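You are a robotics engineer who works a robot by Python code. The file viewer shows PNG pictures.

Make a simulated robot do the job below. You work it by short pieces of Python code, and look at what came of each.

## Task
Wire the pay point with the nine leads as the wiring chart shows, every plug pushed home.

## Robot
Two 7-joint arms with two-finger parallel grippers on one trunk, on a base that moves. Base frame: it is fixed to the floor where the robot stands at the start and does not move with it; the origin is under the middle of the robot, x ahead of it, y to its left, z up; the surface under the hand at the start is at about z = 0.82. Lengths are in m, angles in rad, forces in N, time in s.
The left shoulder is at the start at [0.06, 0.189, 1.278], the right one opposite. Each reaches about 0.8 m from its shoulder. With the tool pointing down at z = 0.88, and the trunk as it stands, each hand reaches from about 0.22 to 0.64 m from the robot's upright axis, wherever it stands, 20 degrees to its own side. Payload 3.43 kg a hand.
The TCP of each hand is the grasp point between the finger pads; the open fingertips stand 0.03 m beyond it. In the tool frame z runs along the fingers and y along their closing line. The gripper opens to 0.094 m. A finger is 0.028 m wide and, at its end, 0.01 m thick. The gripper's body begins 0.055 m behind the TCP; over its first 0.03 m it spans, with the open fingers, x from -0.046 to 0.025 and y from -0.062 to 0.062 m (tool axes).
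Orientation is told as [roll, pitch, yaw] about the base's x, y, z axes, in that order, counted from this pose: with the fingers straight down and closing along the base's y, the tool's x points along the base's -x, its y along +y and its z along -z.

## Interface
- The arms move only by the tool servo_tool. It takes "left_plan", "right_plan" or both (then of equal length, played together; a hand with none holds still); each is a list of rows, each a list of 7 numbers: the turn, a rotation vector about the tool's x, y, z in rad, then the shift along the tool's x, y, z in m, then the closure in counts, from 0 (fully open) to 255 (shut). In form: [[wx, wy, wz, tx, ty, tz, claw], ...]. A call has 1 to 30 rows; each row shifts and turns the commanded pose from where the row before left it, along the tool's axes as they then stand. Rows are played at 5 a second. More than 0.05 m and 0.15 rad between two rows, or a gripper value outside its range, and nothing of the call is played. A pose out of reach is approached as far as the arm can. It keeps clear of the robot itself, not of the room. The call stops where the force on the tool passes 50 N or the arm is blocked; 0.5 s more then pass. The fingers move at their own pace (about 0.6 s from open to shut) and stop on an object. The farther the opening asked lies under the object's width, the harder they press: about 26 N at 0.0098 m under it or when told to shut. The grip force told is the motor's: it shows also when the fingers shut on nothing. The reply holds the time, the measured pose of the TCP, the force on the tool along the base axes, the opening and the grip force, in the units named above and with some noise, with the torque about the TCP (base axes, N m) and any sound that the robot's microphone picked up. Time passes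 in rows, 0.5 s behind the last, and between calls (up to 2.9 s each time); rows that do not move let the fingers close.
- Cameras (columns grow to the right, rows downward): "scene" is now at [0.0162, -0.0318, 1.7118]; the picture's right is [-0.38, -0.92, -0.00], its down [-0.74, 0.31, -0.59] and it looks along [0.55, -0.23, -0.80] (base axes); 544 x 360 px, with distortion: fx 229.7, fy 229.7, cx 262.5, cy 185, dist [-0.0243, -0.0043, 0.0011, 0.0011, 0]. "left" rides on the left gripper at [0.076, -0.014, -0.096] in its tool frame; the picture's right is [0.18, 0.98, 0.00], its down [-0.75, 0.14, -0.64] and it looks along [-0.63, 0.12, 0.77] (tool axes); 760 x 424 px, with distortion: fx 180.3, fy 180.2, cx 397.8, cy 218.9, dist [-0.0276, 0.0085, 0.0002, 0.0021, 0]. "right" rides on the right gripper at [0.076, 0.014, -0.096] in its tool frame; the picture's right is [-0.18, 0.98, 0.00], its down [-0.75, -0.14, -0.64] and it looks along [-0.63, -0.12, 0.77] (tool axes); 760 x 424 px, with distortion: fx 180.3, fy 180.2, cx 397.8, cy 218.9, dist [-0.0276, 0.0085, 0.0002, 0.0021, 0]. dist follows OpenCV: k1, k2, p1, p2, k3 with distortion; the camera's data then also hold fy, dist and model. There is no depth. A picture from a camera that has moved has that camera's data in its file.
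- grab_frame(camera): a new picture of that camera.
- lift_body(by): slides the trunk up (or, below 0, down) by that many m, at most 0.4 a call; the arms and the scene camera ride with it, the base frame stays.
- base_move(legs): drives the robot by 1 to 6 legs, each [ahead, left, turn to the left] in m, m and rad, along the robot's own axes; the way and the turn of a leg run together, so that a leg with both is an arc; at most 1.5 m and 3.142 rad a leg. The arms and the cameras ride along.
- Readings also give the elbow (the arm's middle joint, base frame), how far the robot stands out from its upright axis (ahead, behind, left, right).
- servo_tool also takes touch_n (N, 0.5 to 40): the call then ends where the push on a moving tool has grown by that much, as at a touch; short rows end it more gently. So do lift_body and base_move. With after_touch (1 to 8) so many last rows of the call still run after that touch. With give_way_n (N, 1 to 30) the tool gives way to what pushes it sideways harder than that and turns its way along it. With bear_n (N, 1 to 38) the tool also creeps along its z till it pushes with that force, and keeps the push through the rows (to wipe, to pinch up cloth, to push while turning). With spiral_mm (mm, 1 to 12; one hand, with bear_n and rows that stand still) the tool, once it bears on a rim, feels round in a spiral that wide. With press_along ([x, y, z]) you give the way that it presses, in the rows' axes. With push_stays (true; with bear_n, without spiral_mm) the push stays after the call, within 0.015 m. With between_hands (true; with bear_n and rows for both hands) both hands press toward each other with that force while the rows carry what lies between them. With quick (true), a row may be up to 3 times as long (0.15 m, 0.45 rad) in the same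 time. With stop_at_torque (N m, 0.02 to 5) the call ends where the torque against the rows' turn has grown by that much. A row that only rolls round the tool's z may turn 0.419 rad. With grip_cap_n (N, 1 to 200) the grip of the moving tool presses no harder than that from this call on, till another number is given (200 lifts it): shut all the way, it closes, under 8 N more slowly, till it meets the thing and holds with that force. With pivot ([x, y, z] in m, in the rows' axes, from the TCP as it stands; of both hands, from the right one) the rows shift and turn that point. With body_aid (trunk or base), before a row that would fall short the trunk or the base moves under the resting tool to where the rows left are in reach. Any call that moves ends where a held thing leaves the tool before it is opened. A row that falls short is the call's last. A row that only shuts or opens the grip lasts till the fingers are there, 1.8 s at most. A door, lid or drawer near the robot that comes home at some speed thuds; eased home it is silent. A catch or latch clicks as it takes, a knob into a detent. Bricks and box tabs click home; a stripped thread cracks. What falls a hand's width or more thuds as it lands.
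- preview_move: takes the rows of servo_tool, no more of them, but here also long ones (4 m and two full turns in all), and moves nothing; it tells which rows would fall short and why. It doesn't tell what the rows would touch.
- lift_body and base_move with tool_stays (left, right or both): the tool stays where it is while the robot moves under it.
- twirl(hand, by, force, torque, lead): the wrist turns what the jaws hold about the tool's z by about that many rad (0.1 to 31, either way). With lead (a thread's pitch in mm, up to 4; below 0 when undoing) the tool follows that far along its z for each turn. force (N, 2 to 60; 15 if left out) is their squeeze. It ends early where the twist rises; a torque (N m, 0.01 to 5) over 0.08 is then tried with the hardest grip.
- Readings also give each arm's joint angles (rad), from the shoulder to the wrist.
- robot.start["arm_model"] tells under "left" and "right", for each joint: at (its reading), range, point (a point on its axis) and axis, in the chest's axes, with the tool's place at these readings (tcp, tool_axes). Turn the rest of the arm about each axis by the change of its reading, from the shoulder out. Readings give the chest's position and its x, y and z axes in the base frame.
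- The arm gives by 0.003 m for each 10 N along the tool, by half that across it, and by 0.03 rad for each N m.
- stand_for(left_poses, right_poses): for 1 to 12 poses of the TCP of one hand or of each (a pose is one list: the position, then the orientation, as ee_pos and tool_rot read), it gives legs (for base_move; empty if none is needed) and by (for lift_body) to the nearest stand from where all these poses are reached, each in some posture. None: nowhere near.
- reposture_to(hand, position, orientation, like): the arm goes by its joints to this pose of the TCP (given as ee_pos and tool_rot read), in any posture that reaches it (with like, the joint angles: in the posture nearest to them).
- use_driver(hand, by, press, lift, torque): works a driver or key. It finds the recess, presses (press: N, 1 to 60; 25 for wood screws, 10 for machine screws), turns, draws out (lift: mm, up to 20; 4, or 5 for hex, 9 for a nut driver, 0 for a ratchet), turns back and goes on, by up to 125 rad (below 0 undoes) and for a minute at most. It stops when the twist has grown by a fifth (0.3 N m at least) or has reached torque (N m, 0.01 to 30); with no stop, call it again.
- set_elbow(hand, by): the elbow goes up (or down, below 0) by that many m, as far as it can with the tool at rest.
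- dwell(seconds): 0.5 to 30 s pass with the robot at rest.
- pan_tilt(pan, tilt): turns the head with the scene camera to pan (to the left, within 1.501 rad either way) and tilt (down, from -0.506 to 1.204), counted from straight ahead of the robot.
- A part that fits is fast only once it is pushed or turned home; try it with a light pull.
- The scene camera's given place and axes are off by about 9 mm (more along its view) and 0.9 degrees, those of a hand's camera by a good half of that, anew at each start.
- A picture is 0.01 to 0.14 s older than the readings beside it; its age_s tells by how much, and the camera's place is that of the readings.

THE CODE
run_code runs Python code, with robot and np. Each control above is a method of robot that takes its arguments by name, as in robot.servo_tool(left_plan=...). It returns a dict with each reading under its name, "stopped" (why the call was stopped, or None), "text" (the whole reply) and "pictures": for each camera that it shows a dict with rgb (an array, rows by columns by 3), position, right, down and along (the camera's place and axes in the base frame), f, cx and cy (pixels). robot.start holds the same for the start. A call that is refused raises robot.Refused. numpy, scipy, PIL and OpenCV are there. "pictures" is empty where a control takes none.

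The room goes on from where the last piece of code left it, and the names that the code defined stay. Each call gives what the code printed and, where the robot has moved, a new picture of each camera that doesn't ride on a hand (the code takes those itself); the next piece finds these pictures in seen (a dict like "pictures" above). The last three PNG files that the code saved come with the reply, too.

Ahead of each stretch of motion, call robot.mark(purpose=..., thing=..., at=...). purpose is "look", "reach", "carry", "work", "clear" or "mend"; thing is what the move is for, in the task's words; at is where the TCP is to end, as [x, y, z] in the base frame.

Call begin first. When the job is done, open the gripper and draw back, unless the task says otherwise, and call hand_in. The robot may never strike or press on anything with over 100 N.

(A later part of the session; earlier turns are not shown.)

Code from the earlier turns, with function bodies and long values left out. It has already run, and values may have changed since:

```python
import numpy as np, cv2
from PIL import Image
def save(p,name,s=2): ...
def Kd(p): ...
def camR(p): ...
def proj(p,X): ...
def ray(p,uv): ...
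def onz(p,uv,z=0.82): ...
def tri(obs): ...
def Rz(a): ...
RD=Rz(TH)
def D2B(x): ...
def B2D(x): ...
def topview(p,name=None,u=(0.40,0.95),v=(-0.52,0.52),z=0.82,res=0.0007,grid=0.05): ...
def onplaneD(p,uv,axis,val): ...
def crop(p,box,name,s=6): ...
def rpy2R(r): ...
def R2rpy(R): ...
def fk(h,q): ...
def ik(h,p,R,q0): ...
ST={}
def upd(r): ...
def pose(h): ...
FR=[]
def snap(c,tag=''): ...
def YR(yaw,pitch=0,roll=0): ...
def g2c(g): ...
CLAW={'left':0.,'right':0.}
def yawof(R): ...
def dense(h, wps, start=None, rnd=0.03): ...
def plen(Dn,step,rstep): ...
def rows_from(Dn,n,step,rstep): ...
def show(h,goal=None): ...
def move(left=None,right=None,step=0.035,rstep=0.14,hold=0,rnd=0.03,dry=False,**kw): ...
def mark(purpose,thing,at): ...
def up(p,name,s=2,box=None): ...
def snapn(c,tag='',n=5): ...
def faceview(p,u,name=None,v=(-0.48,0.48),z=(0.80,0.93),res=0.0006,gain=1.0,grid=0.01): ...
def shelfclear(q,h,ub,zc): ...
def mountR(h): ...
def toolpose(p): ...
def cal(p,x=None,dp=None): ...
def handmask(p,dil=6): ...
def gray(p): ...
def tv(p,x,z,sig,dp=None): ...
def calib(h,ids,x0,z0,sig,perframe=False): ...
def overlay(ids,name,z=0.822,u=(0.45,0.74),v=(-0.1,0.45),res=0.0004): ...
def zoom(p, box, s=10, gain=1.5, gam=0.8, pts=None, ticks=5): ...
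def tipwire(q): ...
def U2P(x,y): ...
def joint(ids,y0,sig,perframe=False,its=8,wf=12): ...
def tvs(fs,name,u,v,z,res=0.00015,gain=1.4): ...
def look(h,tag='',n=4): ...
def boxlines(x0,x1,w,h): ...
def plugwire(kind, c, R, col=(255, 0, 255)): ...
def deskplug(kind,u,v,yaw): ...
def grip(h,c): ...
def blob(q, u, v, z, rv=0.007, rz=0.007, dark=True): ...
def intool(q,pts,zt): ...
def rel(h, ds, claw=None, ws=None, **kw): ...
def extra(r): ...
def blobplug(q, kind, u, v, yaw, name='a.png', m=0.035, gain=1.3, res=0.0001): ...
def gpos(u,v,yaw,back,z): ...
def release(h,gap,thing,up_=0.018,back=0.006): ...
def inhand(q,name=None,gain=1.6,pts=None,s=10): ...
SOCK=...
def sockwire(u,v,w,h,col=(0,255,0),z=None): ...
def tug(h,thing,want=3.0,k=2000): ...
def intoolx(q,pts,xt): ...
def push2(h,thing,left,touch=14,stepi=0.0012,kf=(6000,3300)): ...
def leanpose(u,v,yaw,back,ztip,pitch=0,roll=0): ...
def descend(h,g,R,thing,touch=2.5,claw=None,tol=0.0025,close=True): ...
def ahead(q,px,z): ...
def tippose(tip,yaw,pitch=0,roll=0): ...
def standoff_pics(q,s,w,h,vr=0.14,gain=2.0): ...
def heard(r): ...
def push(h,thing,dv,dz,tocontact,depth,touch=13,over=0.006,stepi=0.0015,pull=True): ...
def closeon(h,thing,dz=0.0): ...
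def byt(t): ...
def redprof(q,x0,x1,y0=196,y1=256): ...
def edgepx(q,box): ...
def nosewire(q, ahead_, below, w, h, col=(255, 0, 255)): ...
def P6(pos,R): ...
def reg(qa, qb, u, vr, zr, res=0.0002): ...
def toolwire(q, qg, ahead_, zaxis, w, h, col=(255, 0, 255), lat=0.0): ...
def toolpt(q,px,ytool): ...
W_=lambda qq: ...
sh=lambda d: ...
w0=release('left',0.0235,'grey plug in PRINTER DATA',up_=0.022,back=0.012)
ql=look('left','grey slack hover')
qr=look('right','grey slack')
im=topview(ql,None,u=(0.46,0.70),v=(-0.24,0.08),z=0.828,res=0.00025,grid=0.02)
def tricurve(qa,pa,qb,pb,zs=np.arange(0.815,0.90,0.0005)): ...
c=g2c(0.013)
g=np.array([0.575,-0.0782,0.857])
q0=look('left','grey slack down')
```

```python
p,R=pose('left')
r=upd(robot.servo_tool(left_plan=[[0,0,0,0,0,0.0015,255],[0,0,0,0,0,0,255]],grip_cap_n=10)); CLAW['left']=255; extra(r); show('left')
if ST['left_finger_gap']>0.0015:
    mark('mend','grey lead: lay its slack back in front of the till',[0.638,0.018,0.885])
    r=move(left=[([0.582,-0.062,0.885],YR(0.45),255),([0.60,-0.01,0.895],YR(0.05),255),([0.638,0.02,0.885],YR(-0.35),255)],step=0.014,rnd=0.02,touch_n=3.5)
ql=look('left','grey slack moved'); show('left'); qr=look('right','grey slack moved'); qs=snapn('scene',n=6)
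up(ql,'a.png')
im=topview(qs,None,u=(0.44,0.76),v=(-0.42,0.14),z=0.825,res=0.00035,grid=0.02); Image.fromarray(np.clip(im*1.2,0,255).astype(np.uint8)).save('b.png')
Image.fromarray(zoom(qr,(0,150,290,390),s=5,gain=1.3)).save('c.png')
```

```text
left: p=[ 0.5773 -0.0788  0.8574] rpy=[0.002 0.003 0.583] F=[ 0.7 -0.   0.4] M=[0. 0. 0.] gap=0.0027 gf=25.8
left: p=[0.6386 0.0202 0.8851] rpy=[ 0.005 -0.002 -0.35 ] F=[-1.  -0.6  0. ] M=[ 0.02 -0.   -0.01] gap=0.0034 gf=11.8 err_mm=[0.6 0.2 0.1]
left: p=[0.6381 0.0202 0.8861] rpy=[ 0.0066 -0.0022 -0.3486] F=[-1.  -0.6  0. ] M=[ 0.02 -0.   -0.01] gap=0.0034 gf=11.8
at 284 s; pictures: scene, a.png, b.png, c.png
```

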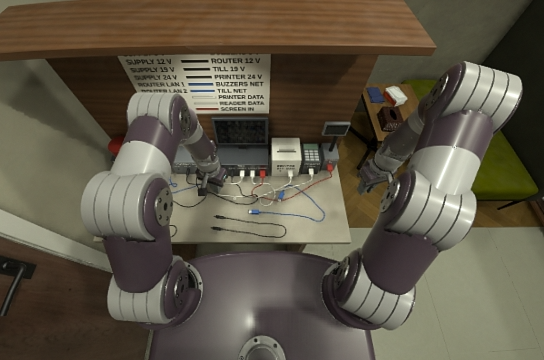

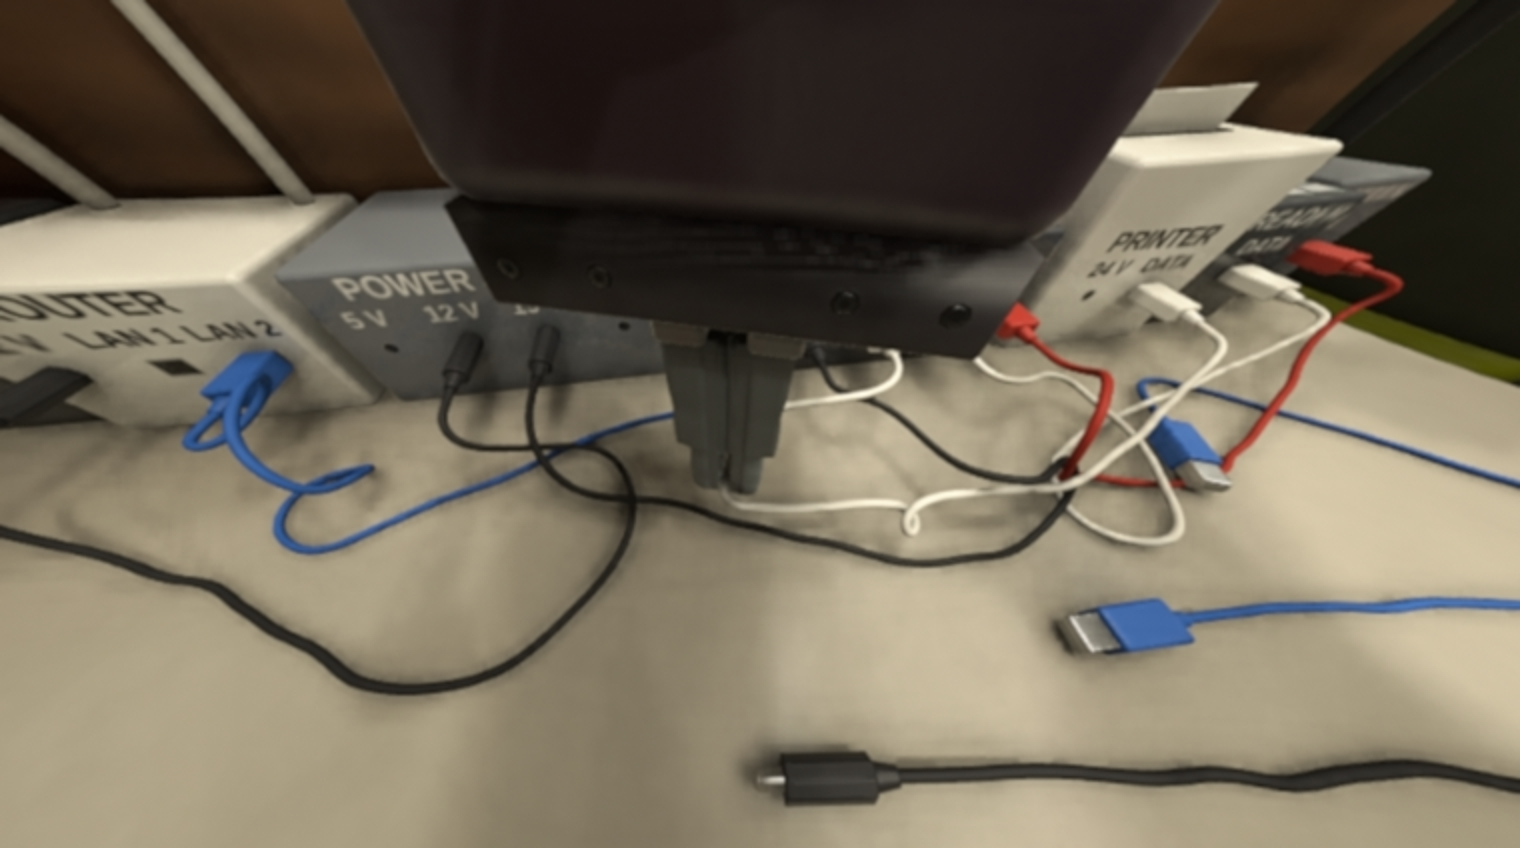

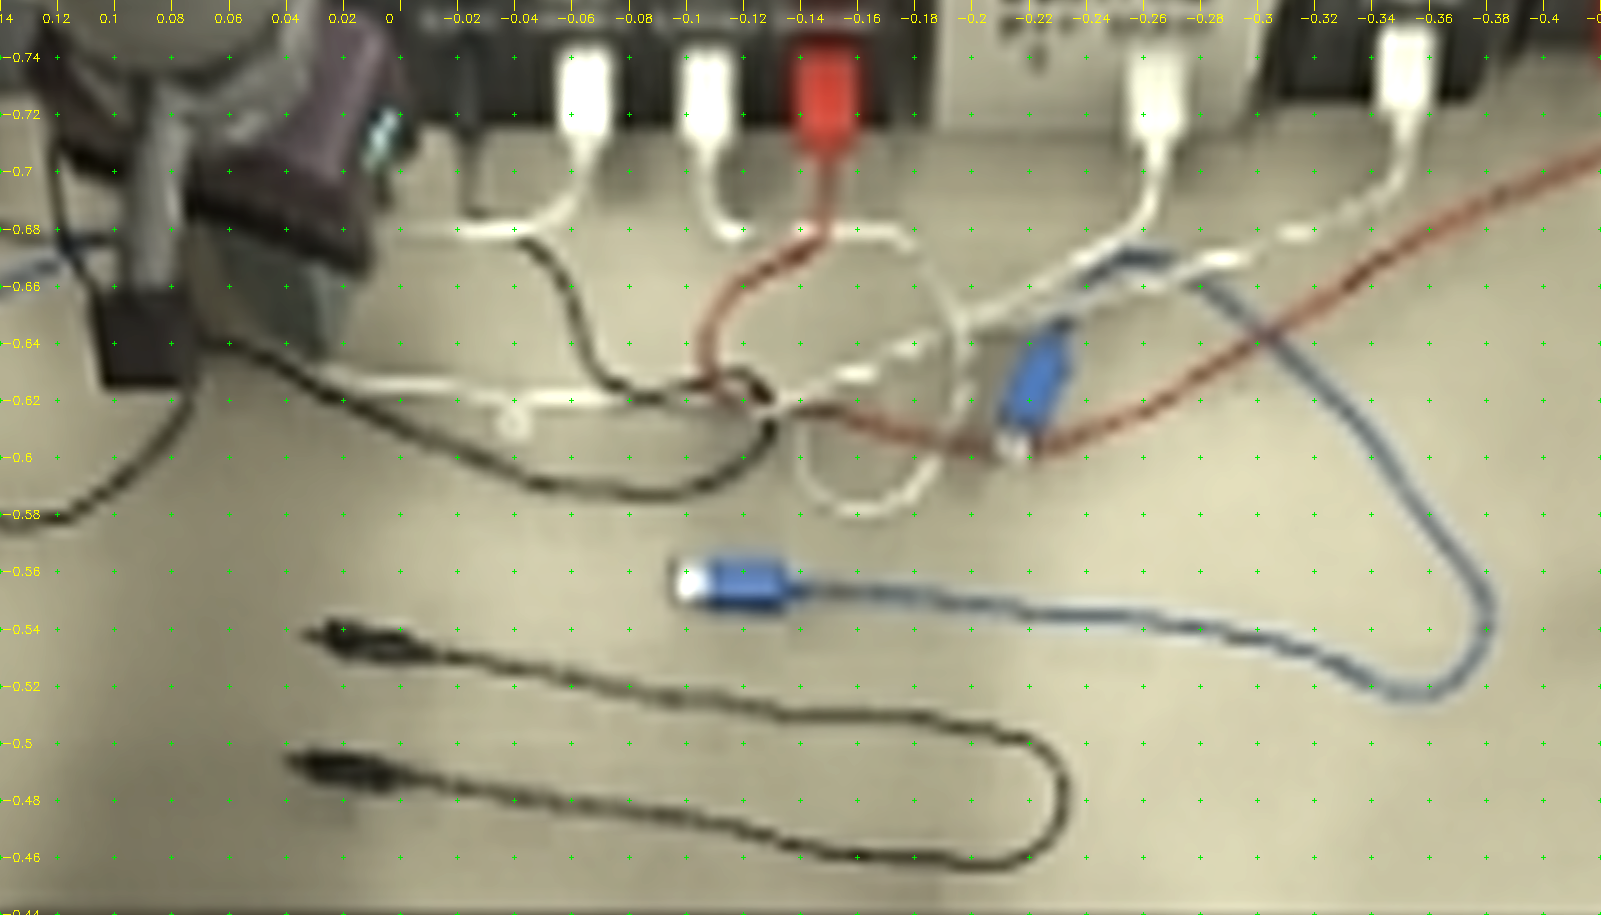

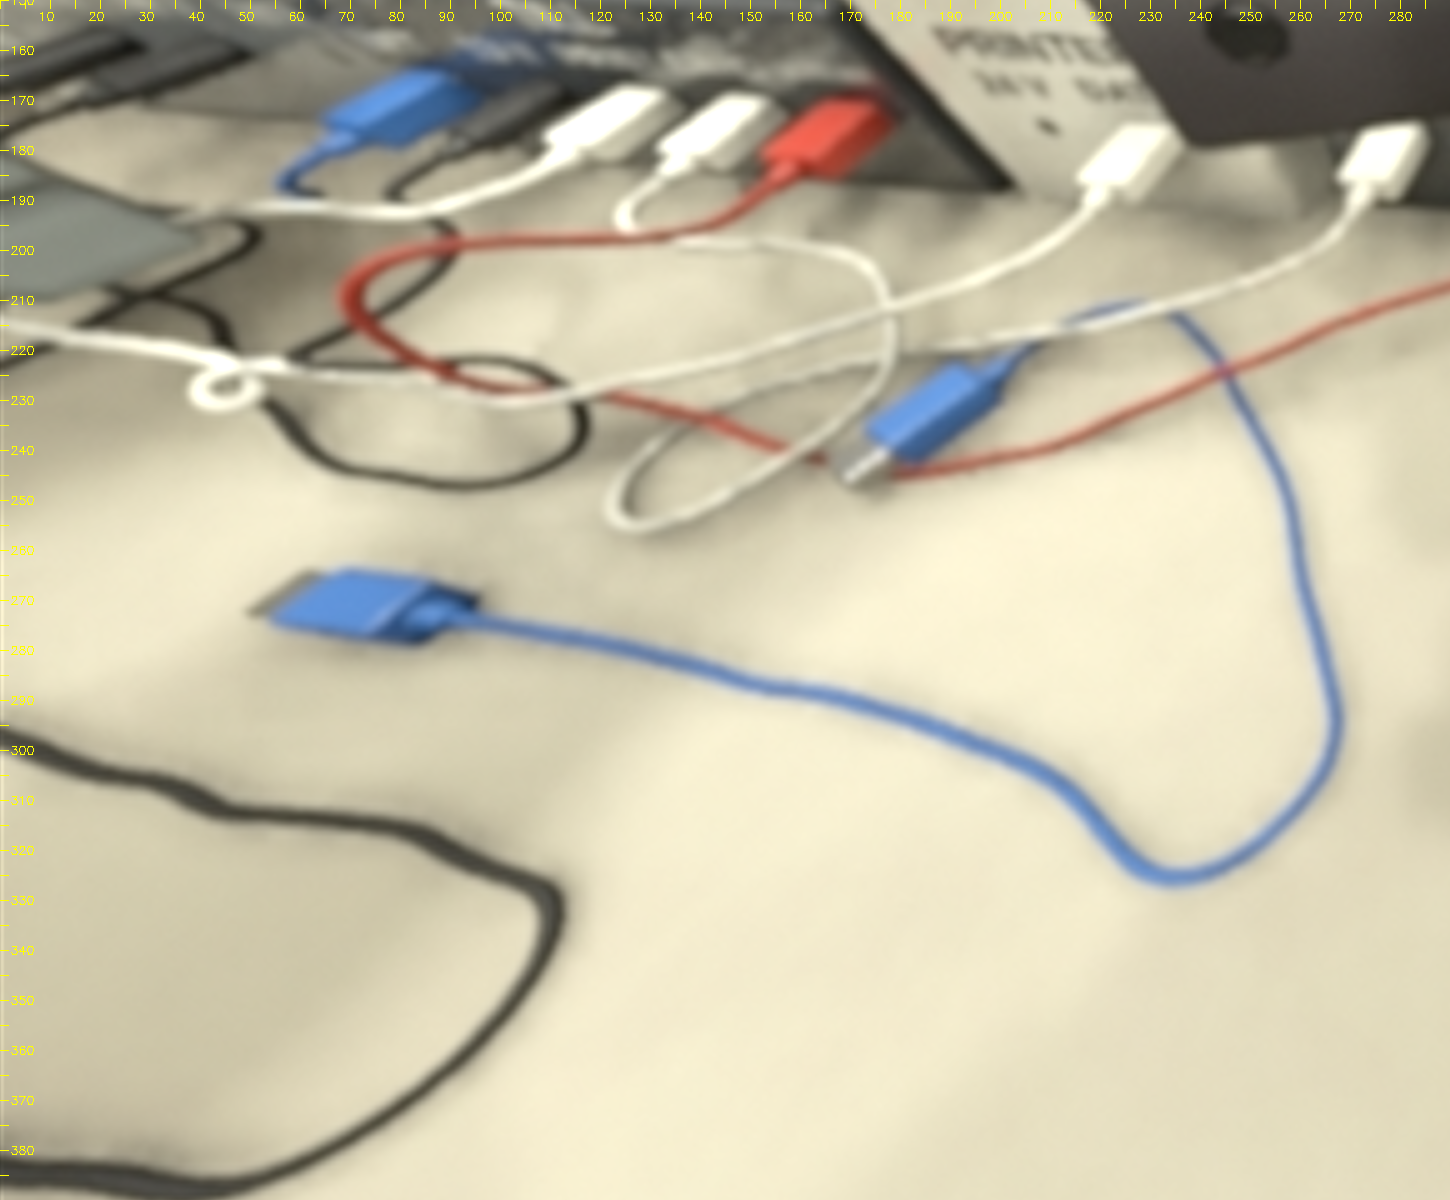

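```python
p,R=pose('left'); c=g2c(0.032); sh=lambda d:[*map(float,R.T@np.array(d,float))]
mark('clear','grey lead slack',p+[-0.004,-0.014,0.05])
r=upd(robot.servo_tool(left_plan=[[0,0,0,*sh([0,-0.002,-0.008]),255],[0,0,0,0,0,0,c],[0,0,0,*sh([-0.003,-0.008,0.008]),c],[0,0,0,*sh([-0.001,-0.004,0.02]),c],[0,0,0,*sh([0,0,0.02]),c],[0,0,0,*sh([0,0,0.008]),c]],grip_cap_n=200)); CLAW['left']=c; extra(r)
ql=look('left','grey slack let go'); show('left'); qr=look('right','grey slack let go')
up(ql,'a.png'); Image.fromarray(zoom(qr,(0,130,290,330),s=5,gain=1.3)).save('c.png')
```

```text
left: p=[0.6329 0.0066 0.9344] rpy=[ 0.0004 -0.0025 -0.3477] F=[-0.1  0.7 -0.2] M=[-0.    0.01 -0.01] gap=0.032 gf=0.0
at 286 s; pictures: scene, a.png, c.png
```

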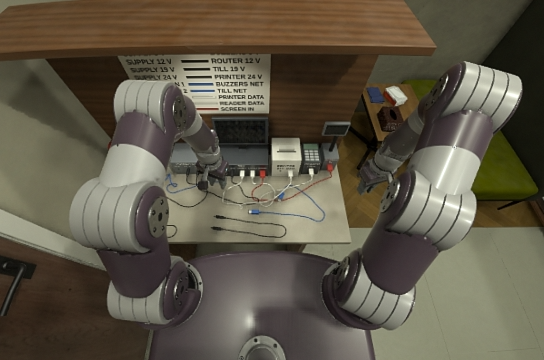

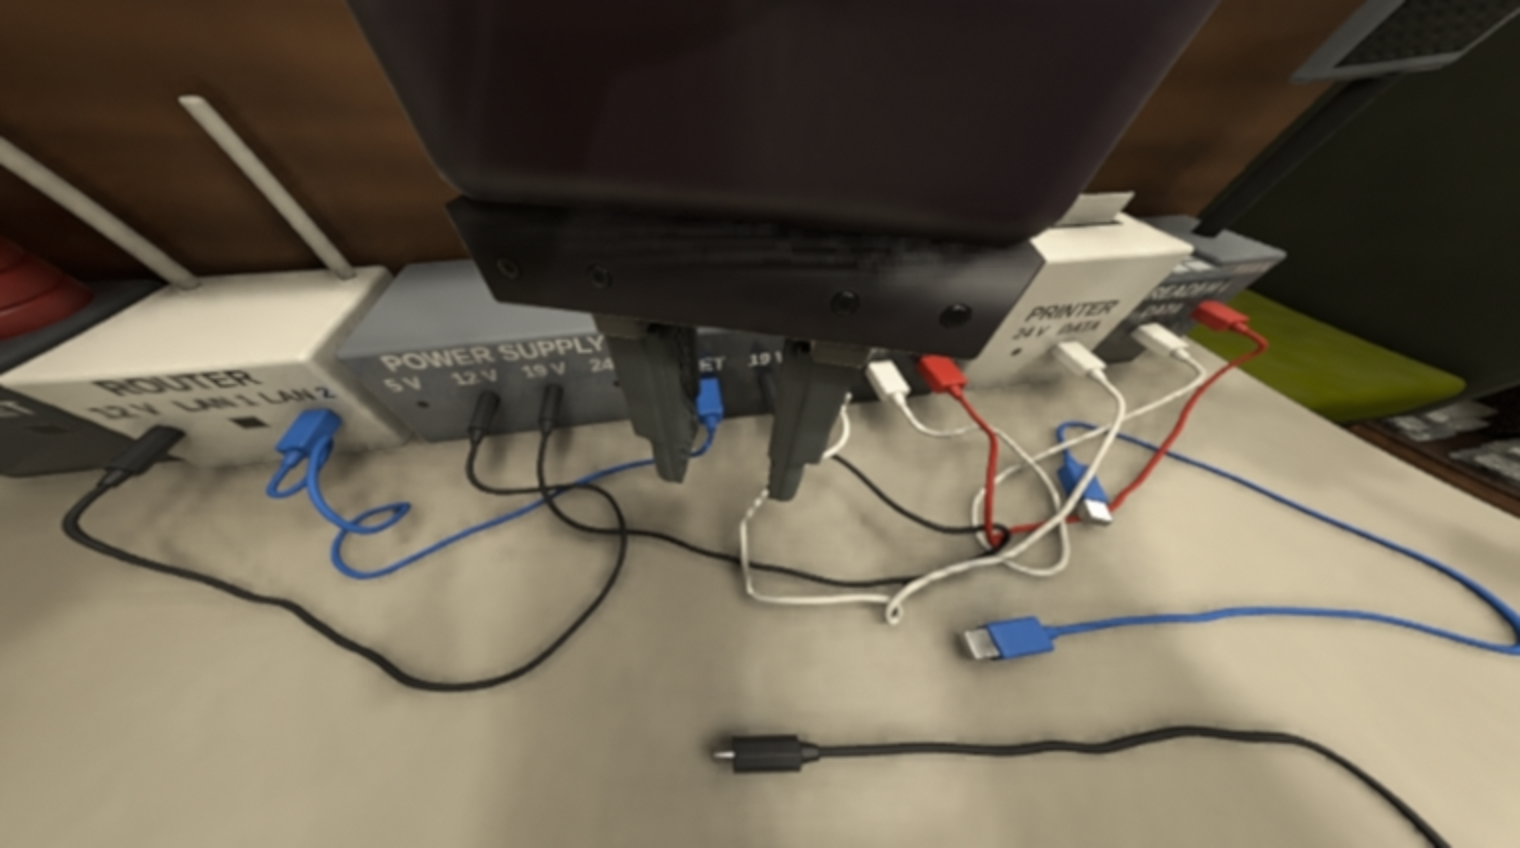

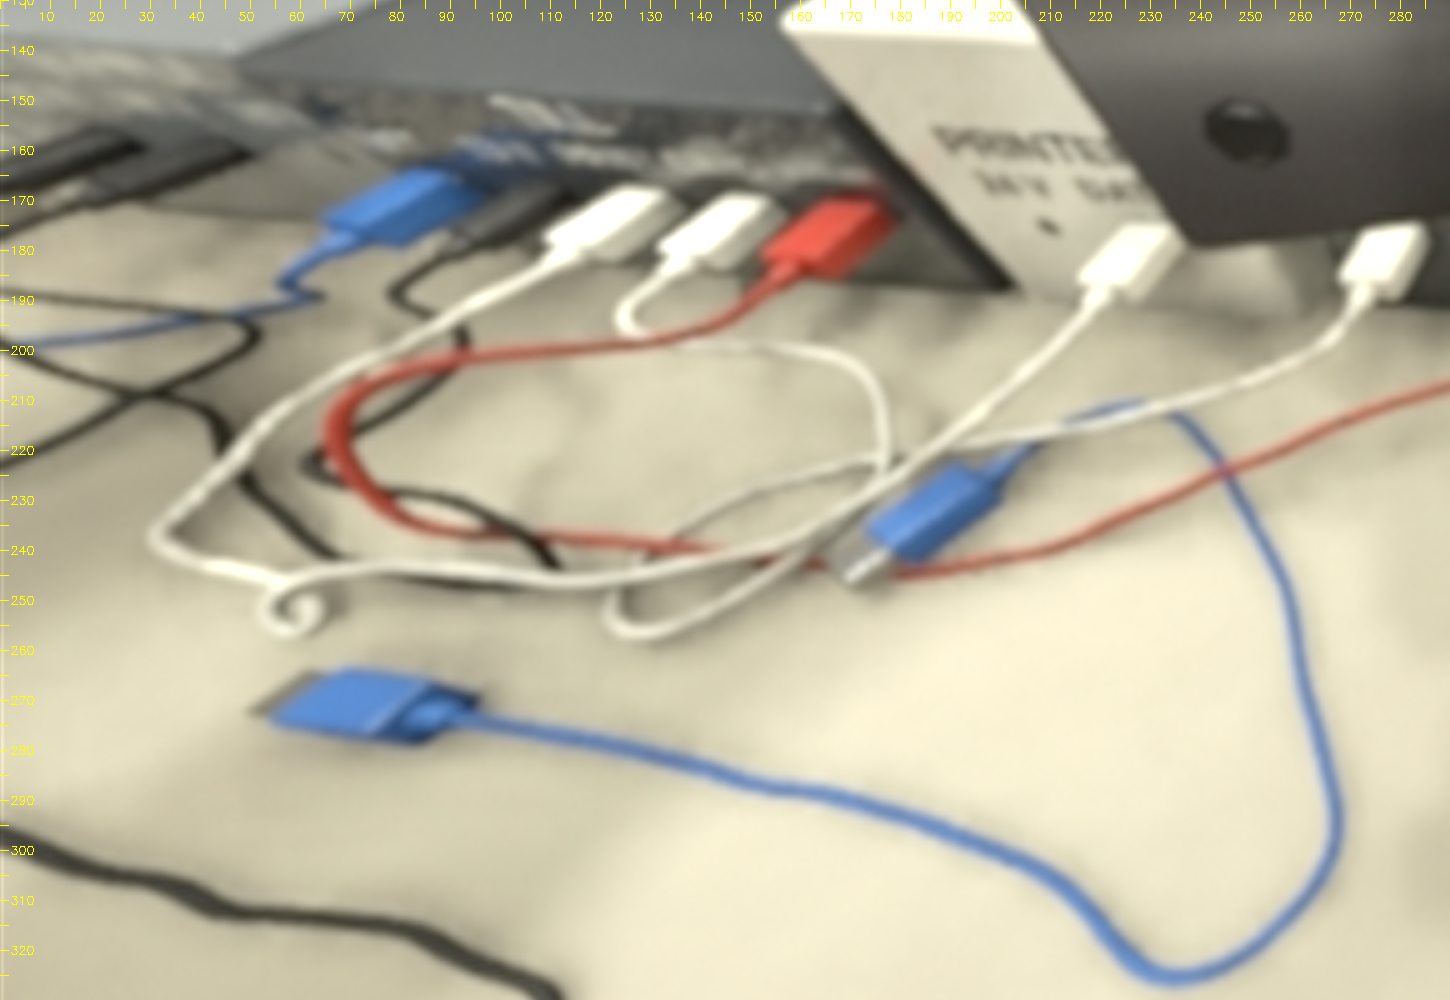

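```python
ims=[]
tags=['grey hover','grey hover2','grey hover3','grey near hover','grey lead, near plug grip','grey far hover']
for t in tags:
    qq=byt(t); print(t,np.round(B2D(qq['position']),3))
    ims.append(faceview(qq,0.7435,None,v=(0.345,0.455),z=(0.81,0.90),res=0.00021,gain=3.0))
Image.fromarray(np.vstack([np.hstack(ims[:3]),np.hstack(ims[3:])])).save('a.png')
for p in FR:
    if p['cam']=='left' and 'tp' in p and B2D(p['tp'])[1]>0.2 and abs(yawof(RD.T@p['tR']))<0.7: print(p['id'],p['tag'],np.round(B2D(p['tp']),3))
```

```text
grey hover [0.638 0.265 1.035]
grey hover2 [0.639 0.263 1.034]
grey hover3 [0.638 0.263 1.035]
grey near hover [0.66  0.294 0.967]
grey lead, near plug grip [0.66  0.289 0.952]
grey far hover [0.638 0.273 0.976]
7 low1 [0.6   0.241 0.971]
9 low1 [0.6   0.241 0.971]
12 low2 [0.599 0.241 0.891]
19 lan2_standoff [0.687 0.243 0.886]
21 lan2_touch [0.701 0.239 0.889]
22 lan2_push [0.711 0.241 0.89 ]
36 k2 drag [0.482 0.271 0.918]
39 r12_standoff [0.696 0.322 0.887]
40 black plug into ROUTER 12 V [0.709 0.32  0.89 ]
41 black plug into ROUTER 12 V [0.716 0.32  0.89 ]
42 r12_done [0.715 0.32  0.889]
69 parkL [0.623 0.313 0.946]
75  [0.623 0.313 0.946]
76  [0.623 0.313 0.946]
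at 286 s; pictures: a.png
```

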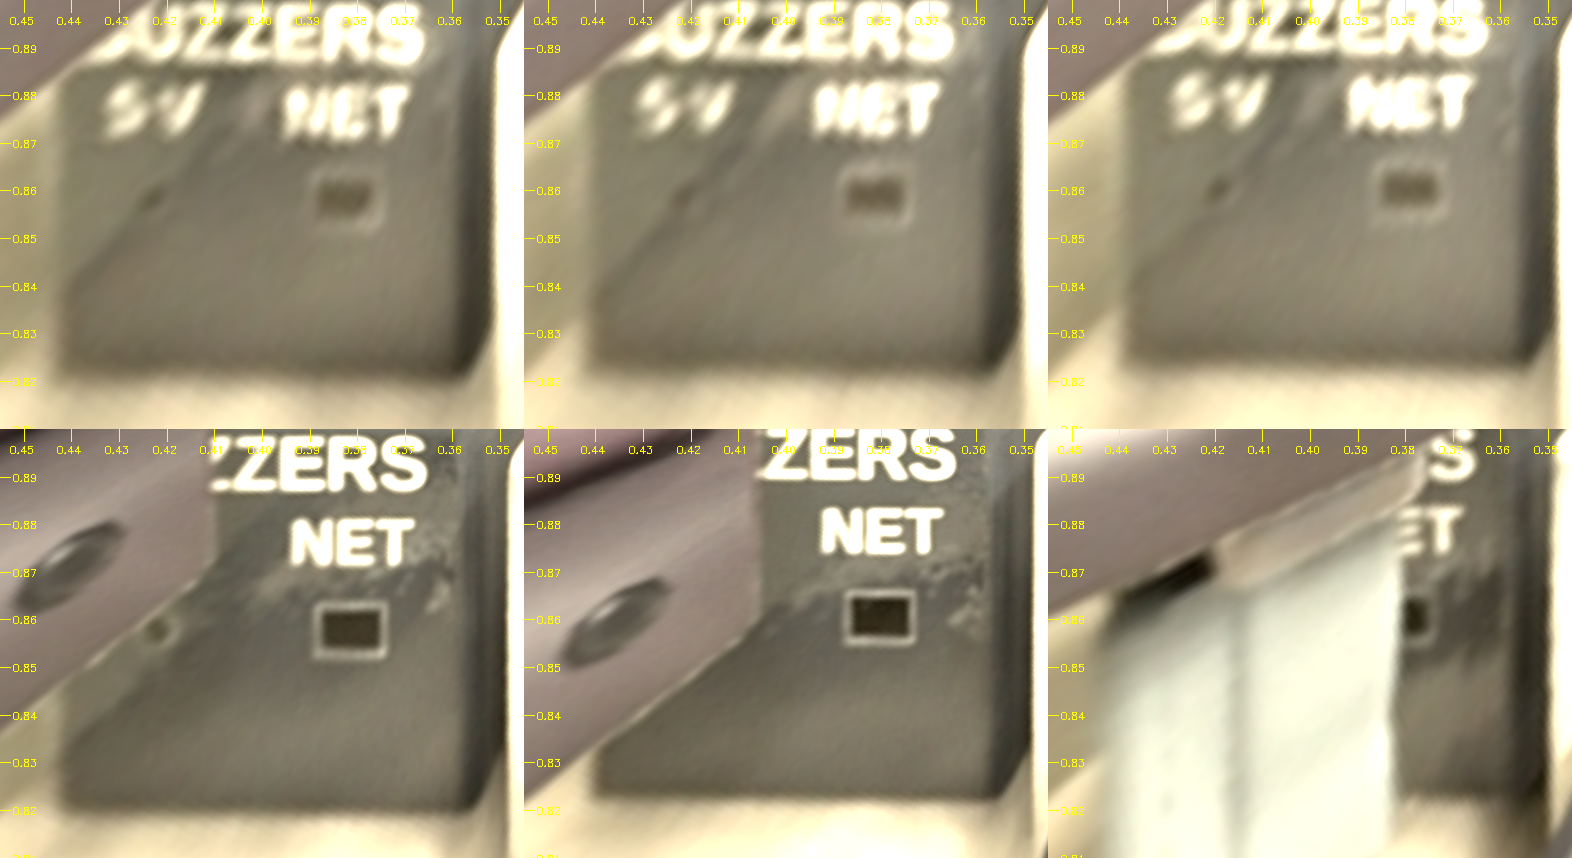

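```python
obs=[]
for qq in [byt('grey hover'),byt('grey hover3'),byt('grey near hover'),byt('grey lead, near plug grip'),cal(FR[39]),cal(FR[42]),cal(FR[22])]:
    b=blob(qq,0.7435,0.381,0.86,rv=0.0075,rz=0.006); print(qq['tag'],np.round(b[1:],4)); obs.append((qq,b[0]))
X,e=tri(obs); print(B2D(X),e)
SOCK['bnet']=(0.743,0.3803); SOCK['b5']=(0.743,0.4203)
yw=1.53; PIT=-0.13; g,Rg=leanpose(0.557,-0.1235,yw,0.0058,0.8232,PIT); cL=g2c(0.022)
mark('reach','blue lead, near plug',g)
r=move(left=[([0.59,-0.075,0.945],YR(0.9,-0.08),cL),(g+[-0.002,0,0.055],Rg,cL),(g+[0,0,0.022],Rg,cL)],step=0.028,rnd=0.015)
ql=look('left','blue2 near hover'); show('left')
blobplug(ql,'blue',0.557,-0.1235,yw,'a.png',m=0.03,res=0.0001,gain=1.4); up(ql,'b.png'); print(g)
```

```text
grey hover [0.3824 0.8583]
grey hover3 [0.379  0.8603]
grey near hover [0.3812 0.858 ]
grey lead, near plug grip [0.3802 0.8607]
r12_standoff [0.3821 0.859 ]
r12_done [0.3821 0.8598]
lan2_push [0.3829 0.8593]
[0.7433 0.3812 0.8596] [array([-0.6, -0.3]), array([1. , 1.3]), array([-0.9,  1.3]), array([1.8, 0.1]), array([-0.6,  0.2]), array([-0.8, -0.4]), array([-1.1, -0.1])]
left: p=[ 0.558  -0.1328  0.8732] rpy=[-0.002 -0.13   1.523] F=[0.6 0.6 0.1] M=[ 0.01 -0.02  0.02] gap=0.0225 gf=0.0 err_mm=[ 1.4  0.4 -1.7]
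left: p=[ 0.5567 -0.1332  0.872 ] rpy=[-0.0014 -0.1316  1.5238] F=[0.6 0.6 0.1] M=[ 0.01 -0.02  0.02] gap=0.0225 gf=0.0
[ 0.5566 -0.1332  0.8529]
at 290 s; pictures: scene, a.png, b.png
```

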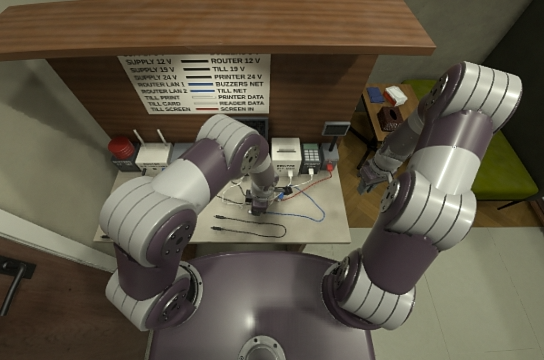

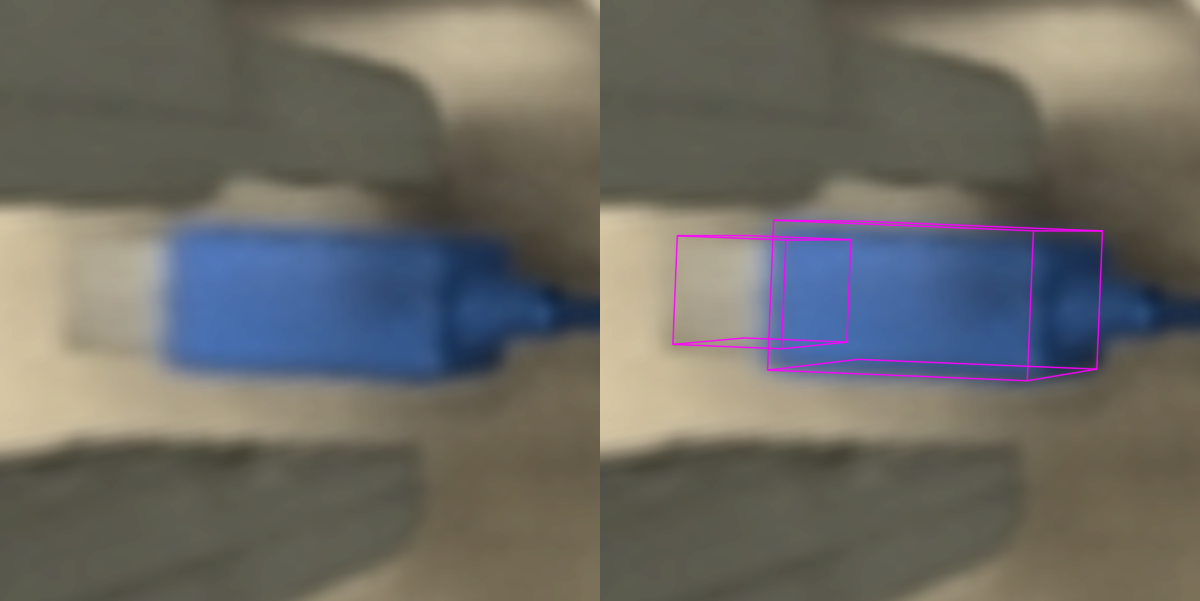

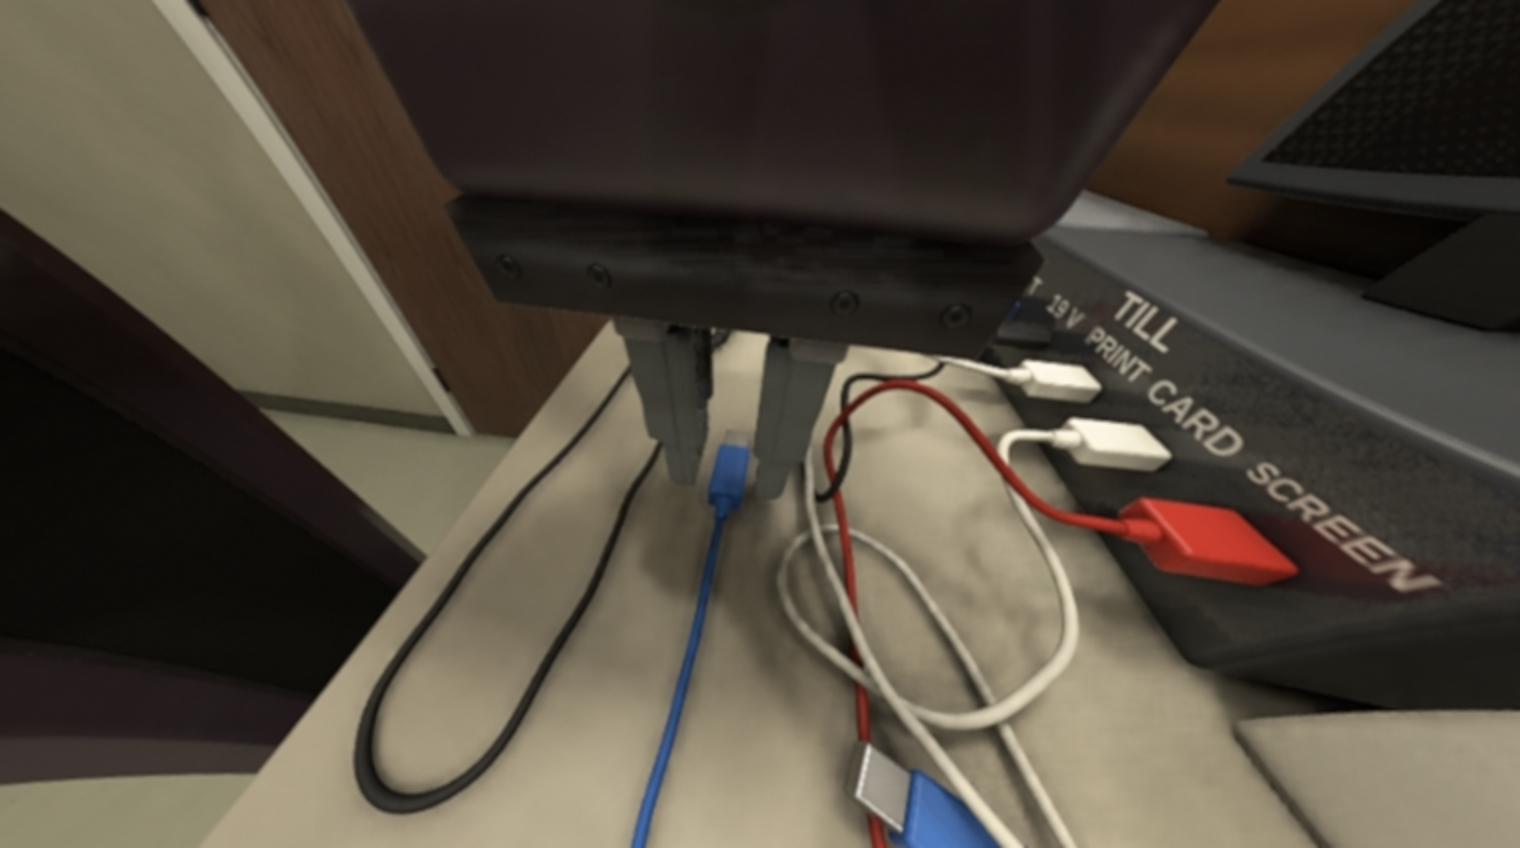

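```python
SOCK['bnet']=(0.7428,0.3808); SOCK['b5']=(0.7428,0.4208)
q0,q1=descend('left',np.array([0.5564,-0.1334,0.8527]),Rg,'blue lead, near plug')
Image.fromarray(np.hstack([inhand(q0,gain=1.6),inhand(q1,gain=1.6)])).save('a.png')
qg=q1
```

```text
left: p=[ 0.5573 -0.1352  0.8535] rpy=[ 0.    -0.132  1.531] F=[ 0.6 -0.3  0.1] M=[-0.01  0.02 -0.03] gap=0.0225 gf=0.0 err_mm=[ 0.9 -1.8  0.8]
left: p=[ 0.5563 -0.1342  0.8532] rpy=[ 0.0003 -0.134   1.5323] F=[ 0.6 -0.3  0.1] M=[-0.01  0.02 -0.03] gap=0.0225 gf=0.0
left: p=[ 0.5573 -0.1351  0.8538] rpy=[ 0.    -0.132  1.531] F=[ 0.3 -0.2  0.2] M=[-0.01 -0.01  0.  ] gap=0.0141 gf=25.8
left: p=[ 0.5563 -0.1342  0.8535] rpy=[ 0.0009 -0.1346  1.532 ] F=[ 0.3 -0.2  0.2] M=[-0.01 -0.01  0.  ] gap=0.0141 gf=25.8
grasp z 0.8534974720909572 goal 0.8527
at 292 s; pictures: scene, a.png
```

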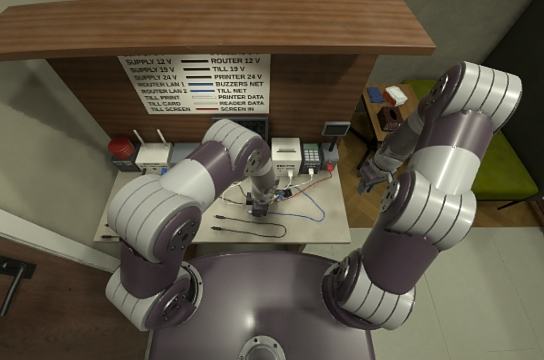

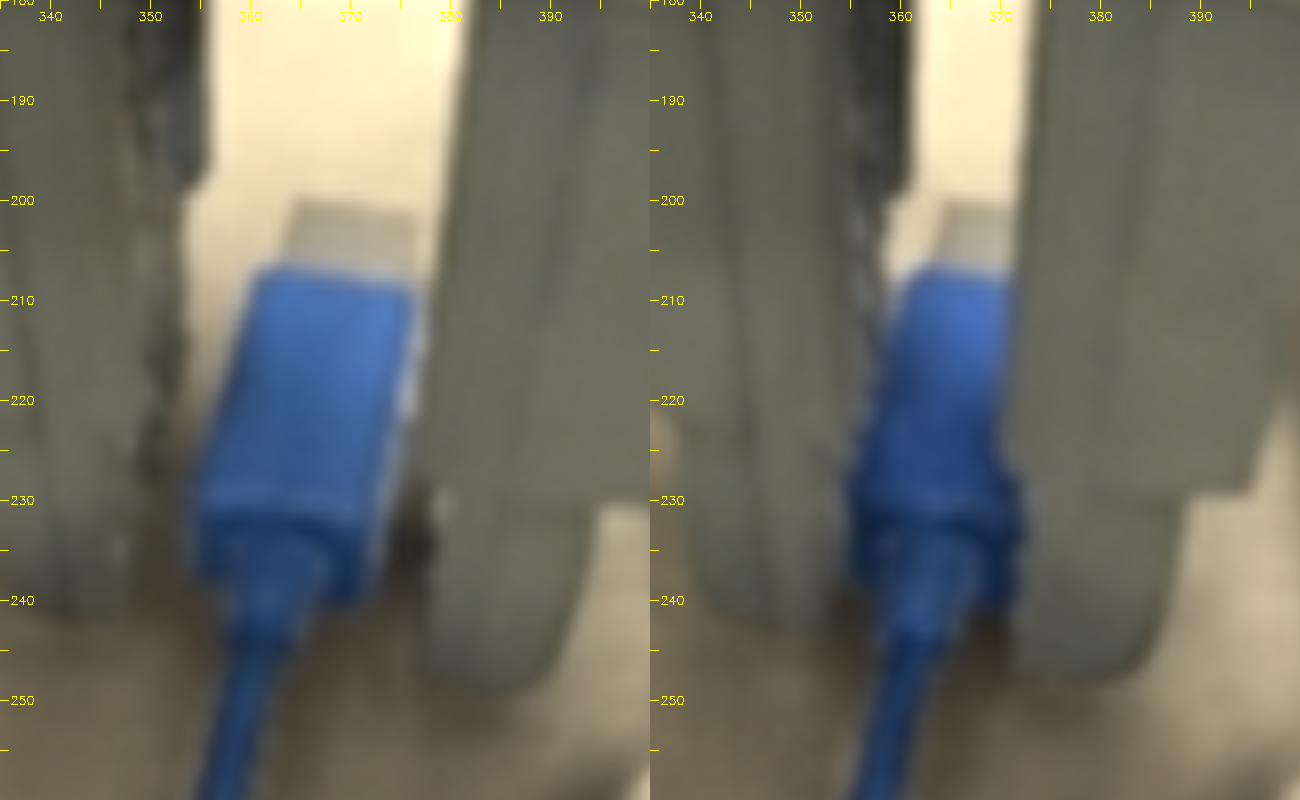

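```python
p,R=pose('left')
mark('carry','blue lead to BUZZERS NET',[0.70,0.381,0.889])
r=move(left=[(p+[-0.008,0.002,0.05],R,255),([0.50,0.0,0.95],YR(1.65,PIT),255),([0.465,0.15,0.96],YR(1.75,PIT),255)],step=0.028,rnd=0.03)
ql=look('left','blue2 carry1'); show('left'); qr=look('right','blue2 carry1'); qs=snapn('scene',n=6)
im=topview(qs,None,u=(0.44,0.76),v=(-0.42,0.14),z=0.825,res=0.00035,grid=0.02); Image.fromarray(np.clip(im*1.2,0,255).astype(np.uint8)).save('b.png')
Image.fromarray(zoom(qr,(0,150,290,350),s=5,gain=1.3)).save('c.png')
```

```text
left: p=[0.4642 0.15   0.9575] rpy=[ 0.003 -0.125  1.753] F=[-0.   0.1  0.1] M=[-0.02  0.    0.01] gap=0.0141 gf=26.2 err_mm=[-0.8  0.  -2.5]
left: p=[0.4644 0.1487 0.9579] rpy=[ 0.0025 -0.1241  1.7512] F=[-0.   0.1  0.1] M=[-0.02  0.    0.01] gap=0.0141 gf=26.2
at 295 s; pictures: scene, b.png, c.png
```

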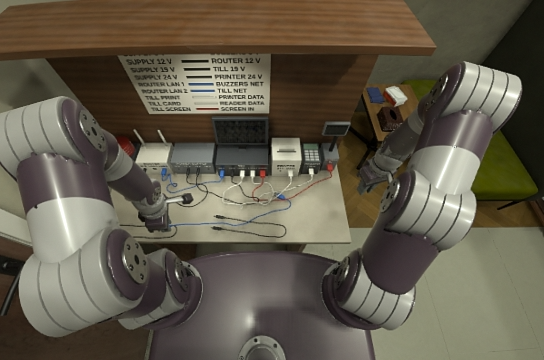

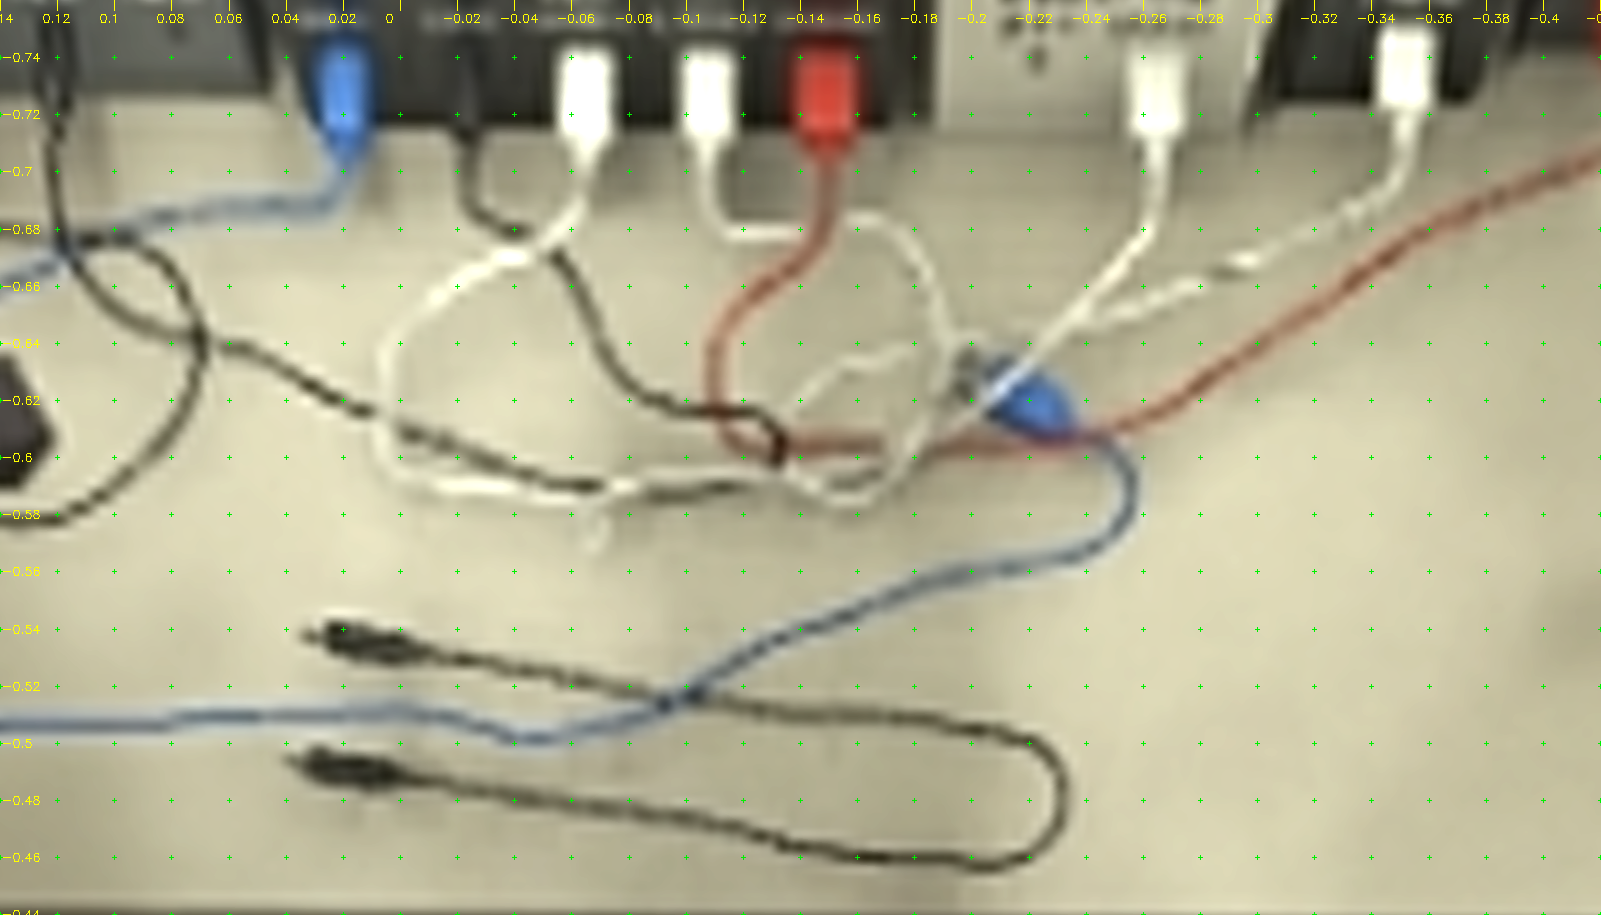

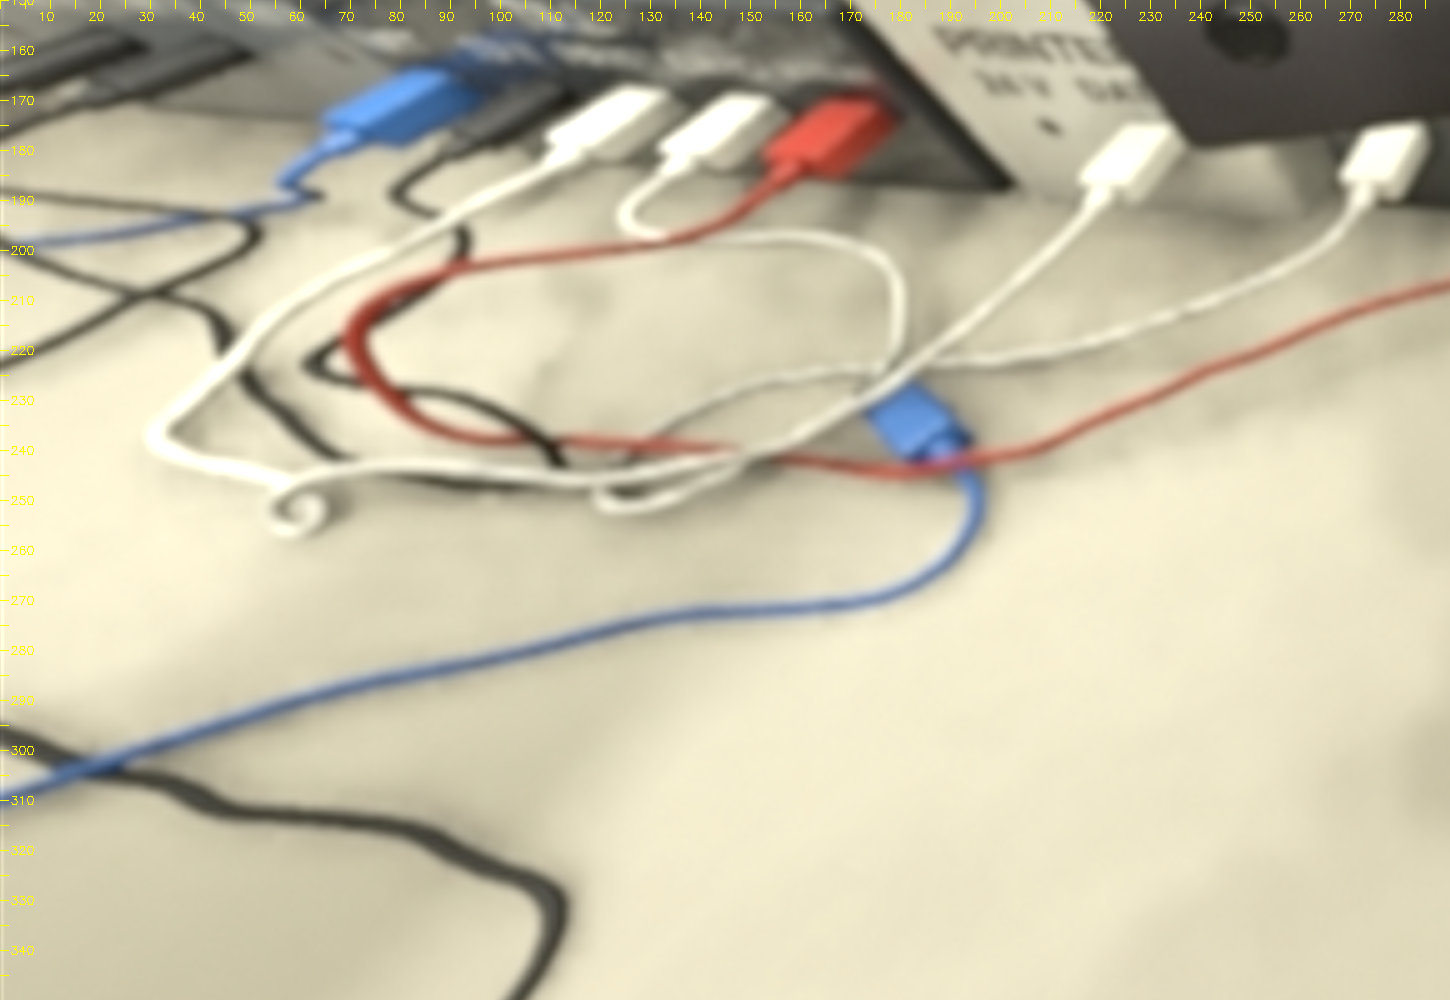

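```python
print(B2D(ST['left_elbow']))
mark('carry','blue lead to BUZZERS NET',[0.70,0.381,0.889])
r=move(left=[([0.42,0.22,0.98],YR(1.85,PIT),255),([0.40,0.29,0.99],YR(1.85,PIT),255)],step=0.012,rnd=0.03,touch_n=3)
print(B2D(ST['left_elbow']))
ql=look('left','blue2 carry2'); show('left'); qr=look('right','blue2 carry2'); qs=snapn('scene',n=6)
im=topview(qs,None,u=(0.44,0.76),v=(-0.42,0.14),z=0.825,res=0.00035,grid=0.02); Image.fromarray(np.clip(im*1.2,0,255).astype(np.uint8)).save('b.png')
Image.fromarray(zoom(qr,(0,150,290,350),s=5,gain=1.3)).save('c.png')
```

```text
[0.387  0.0927 1.4207]
left: p=[0.4018 0.2938 0.9901] rpy=[-0.002 -0.133  1.845] F=[ 0.4 -0.5  0.1] M=[0.03 0.   0.  ] gap=0.014 gf=25.7 err_mm=[1.8 3.8 0.1]
[0.3536 0.1819 1.451 ]
left: p=[0.4023 0.2916 0.9898] rpy=[-0.0011 -0.1319  1.8427] F=[ 0.4 -0.5  0.1] M=[0.03 0.   0.  ] gap=0.014 gf=25.7
at 302 s; pictures: scene, b.png, c.png
```

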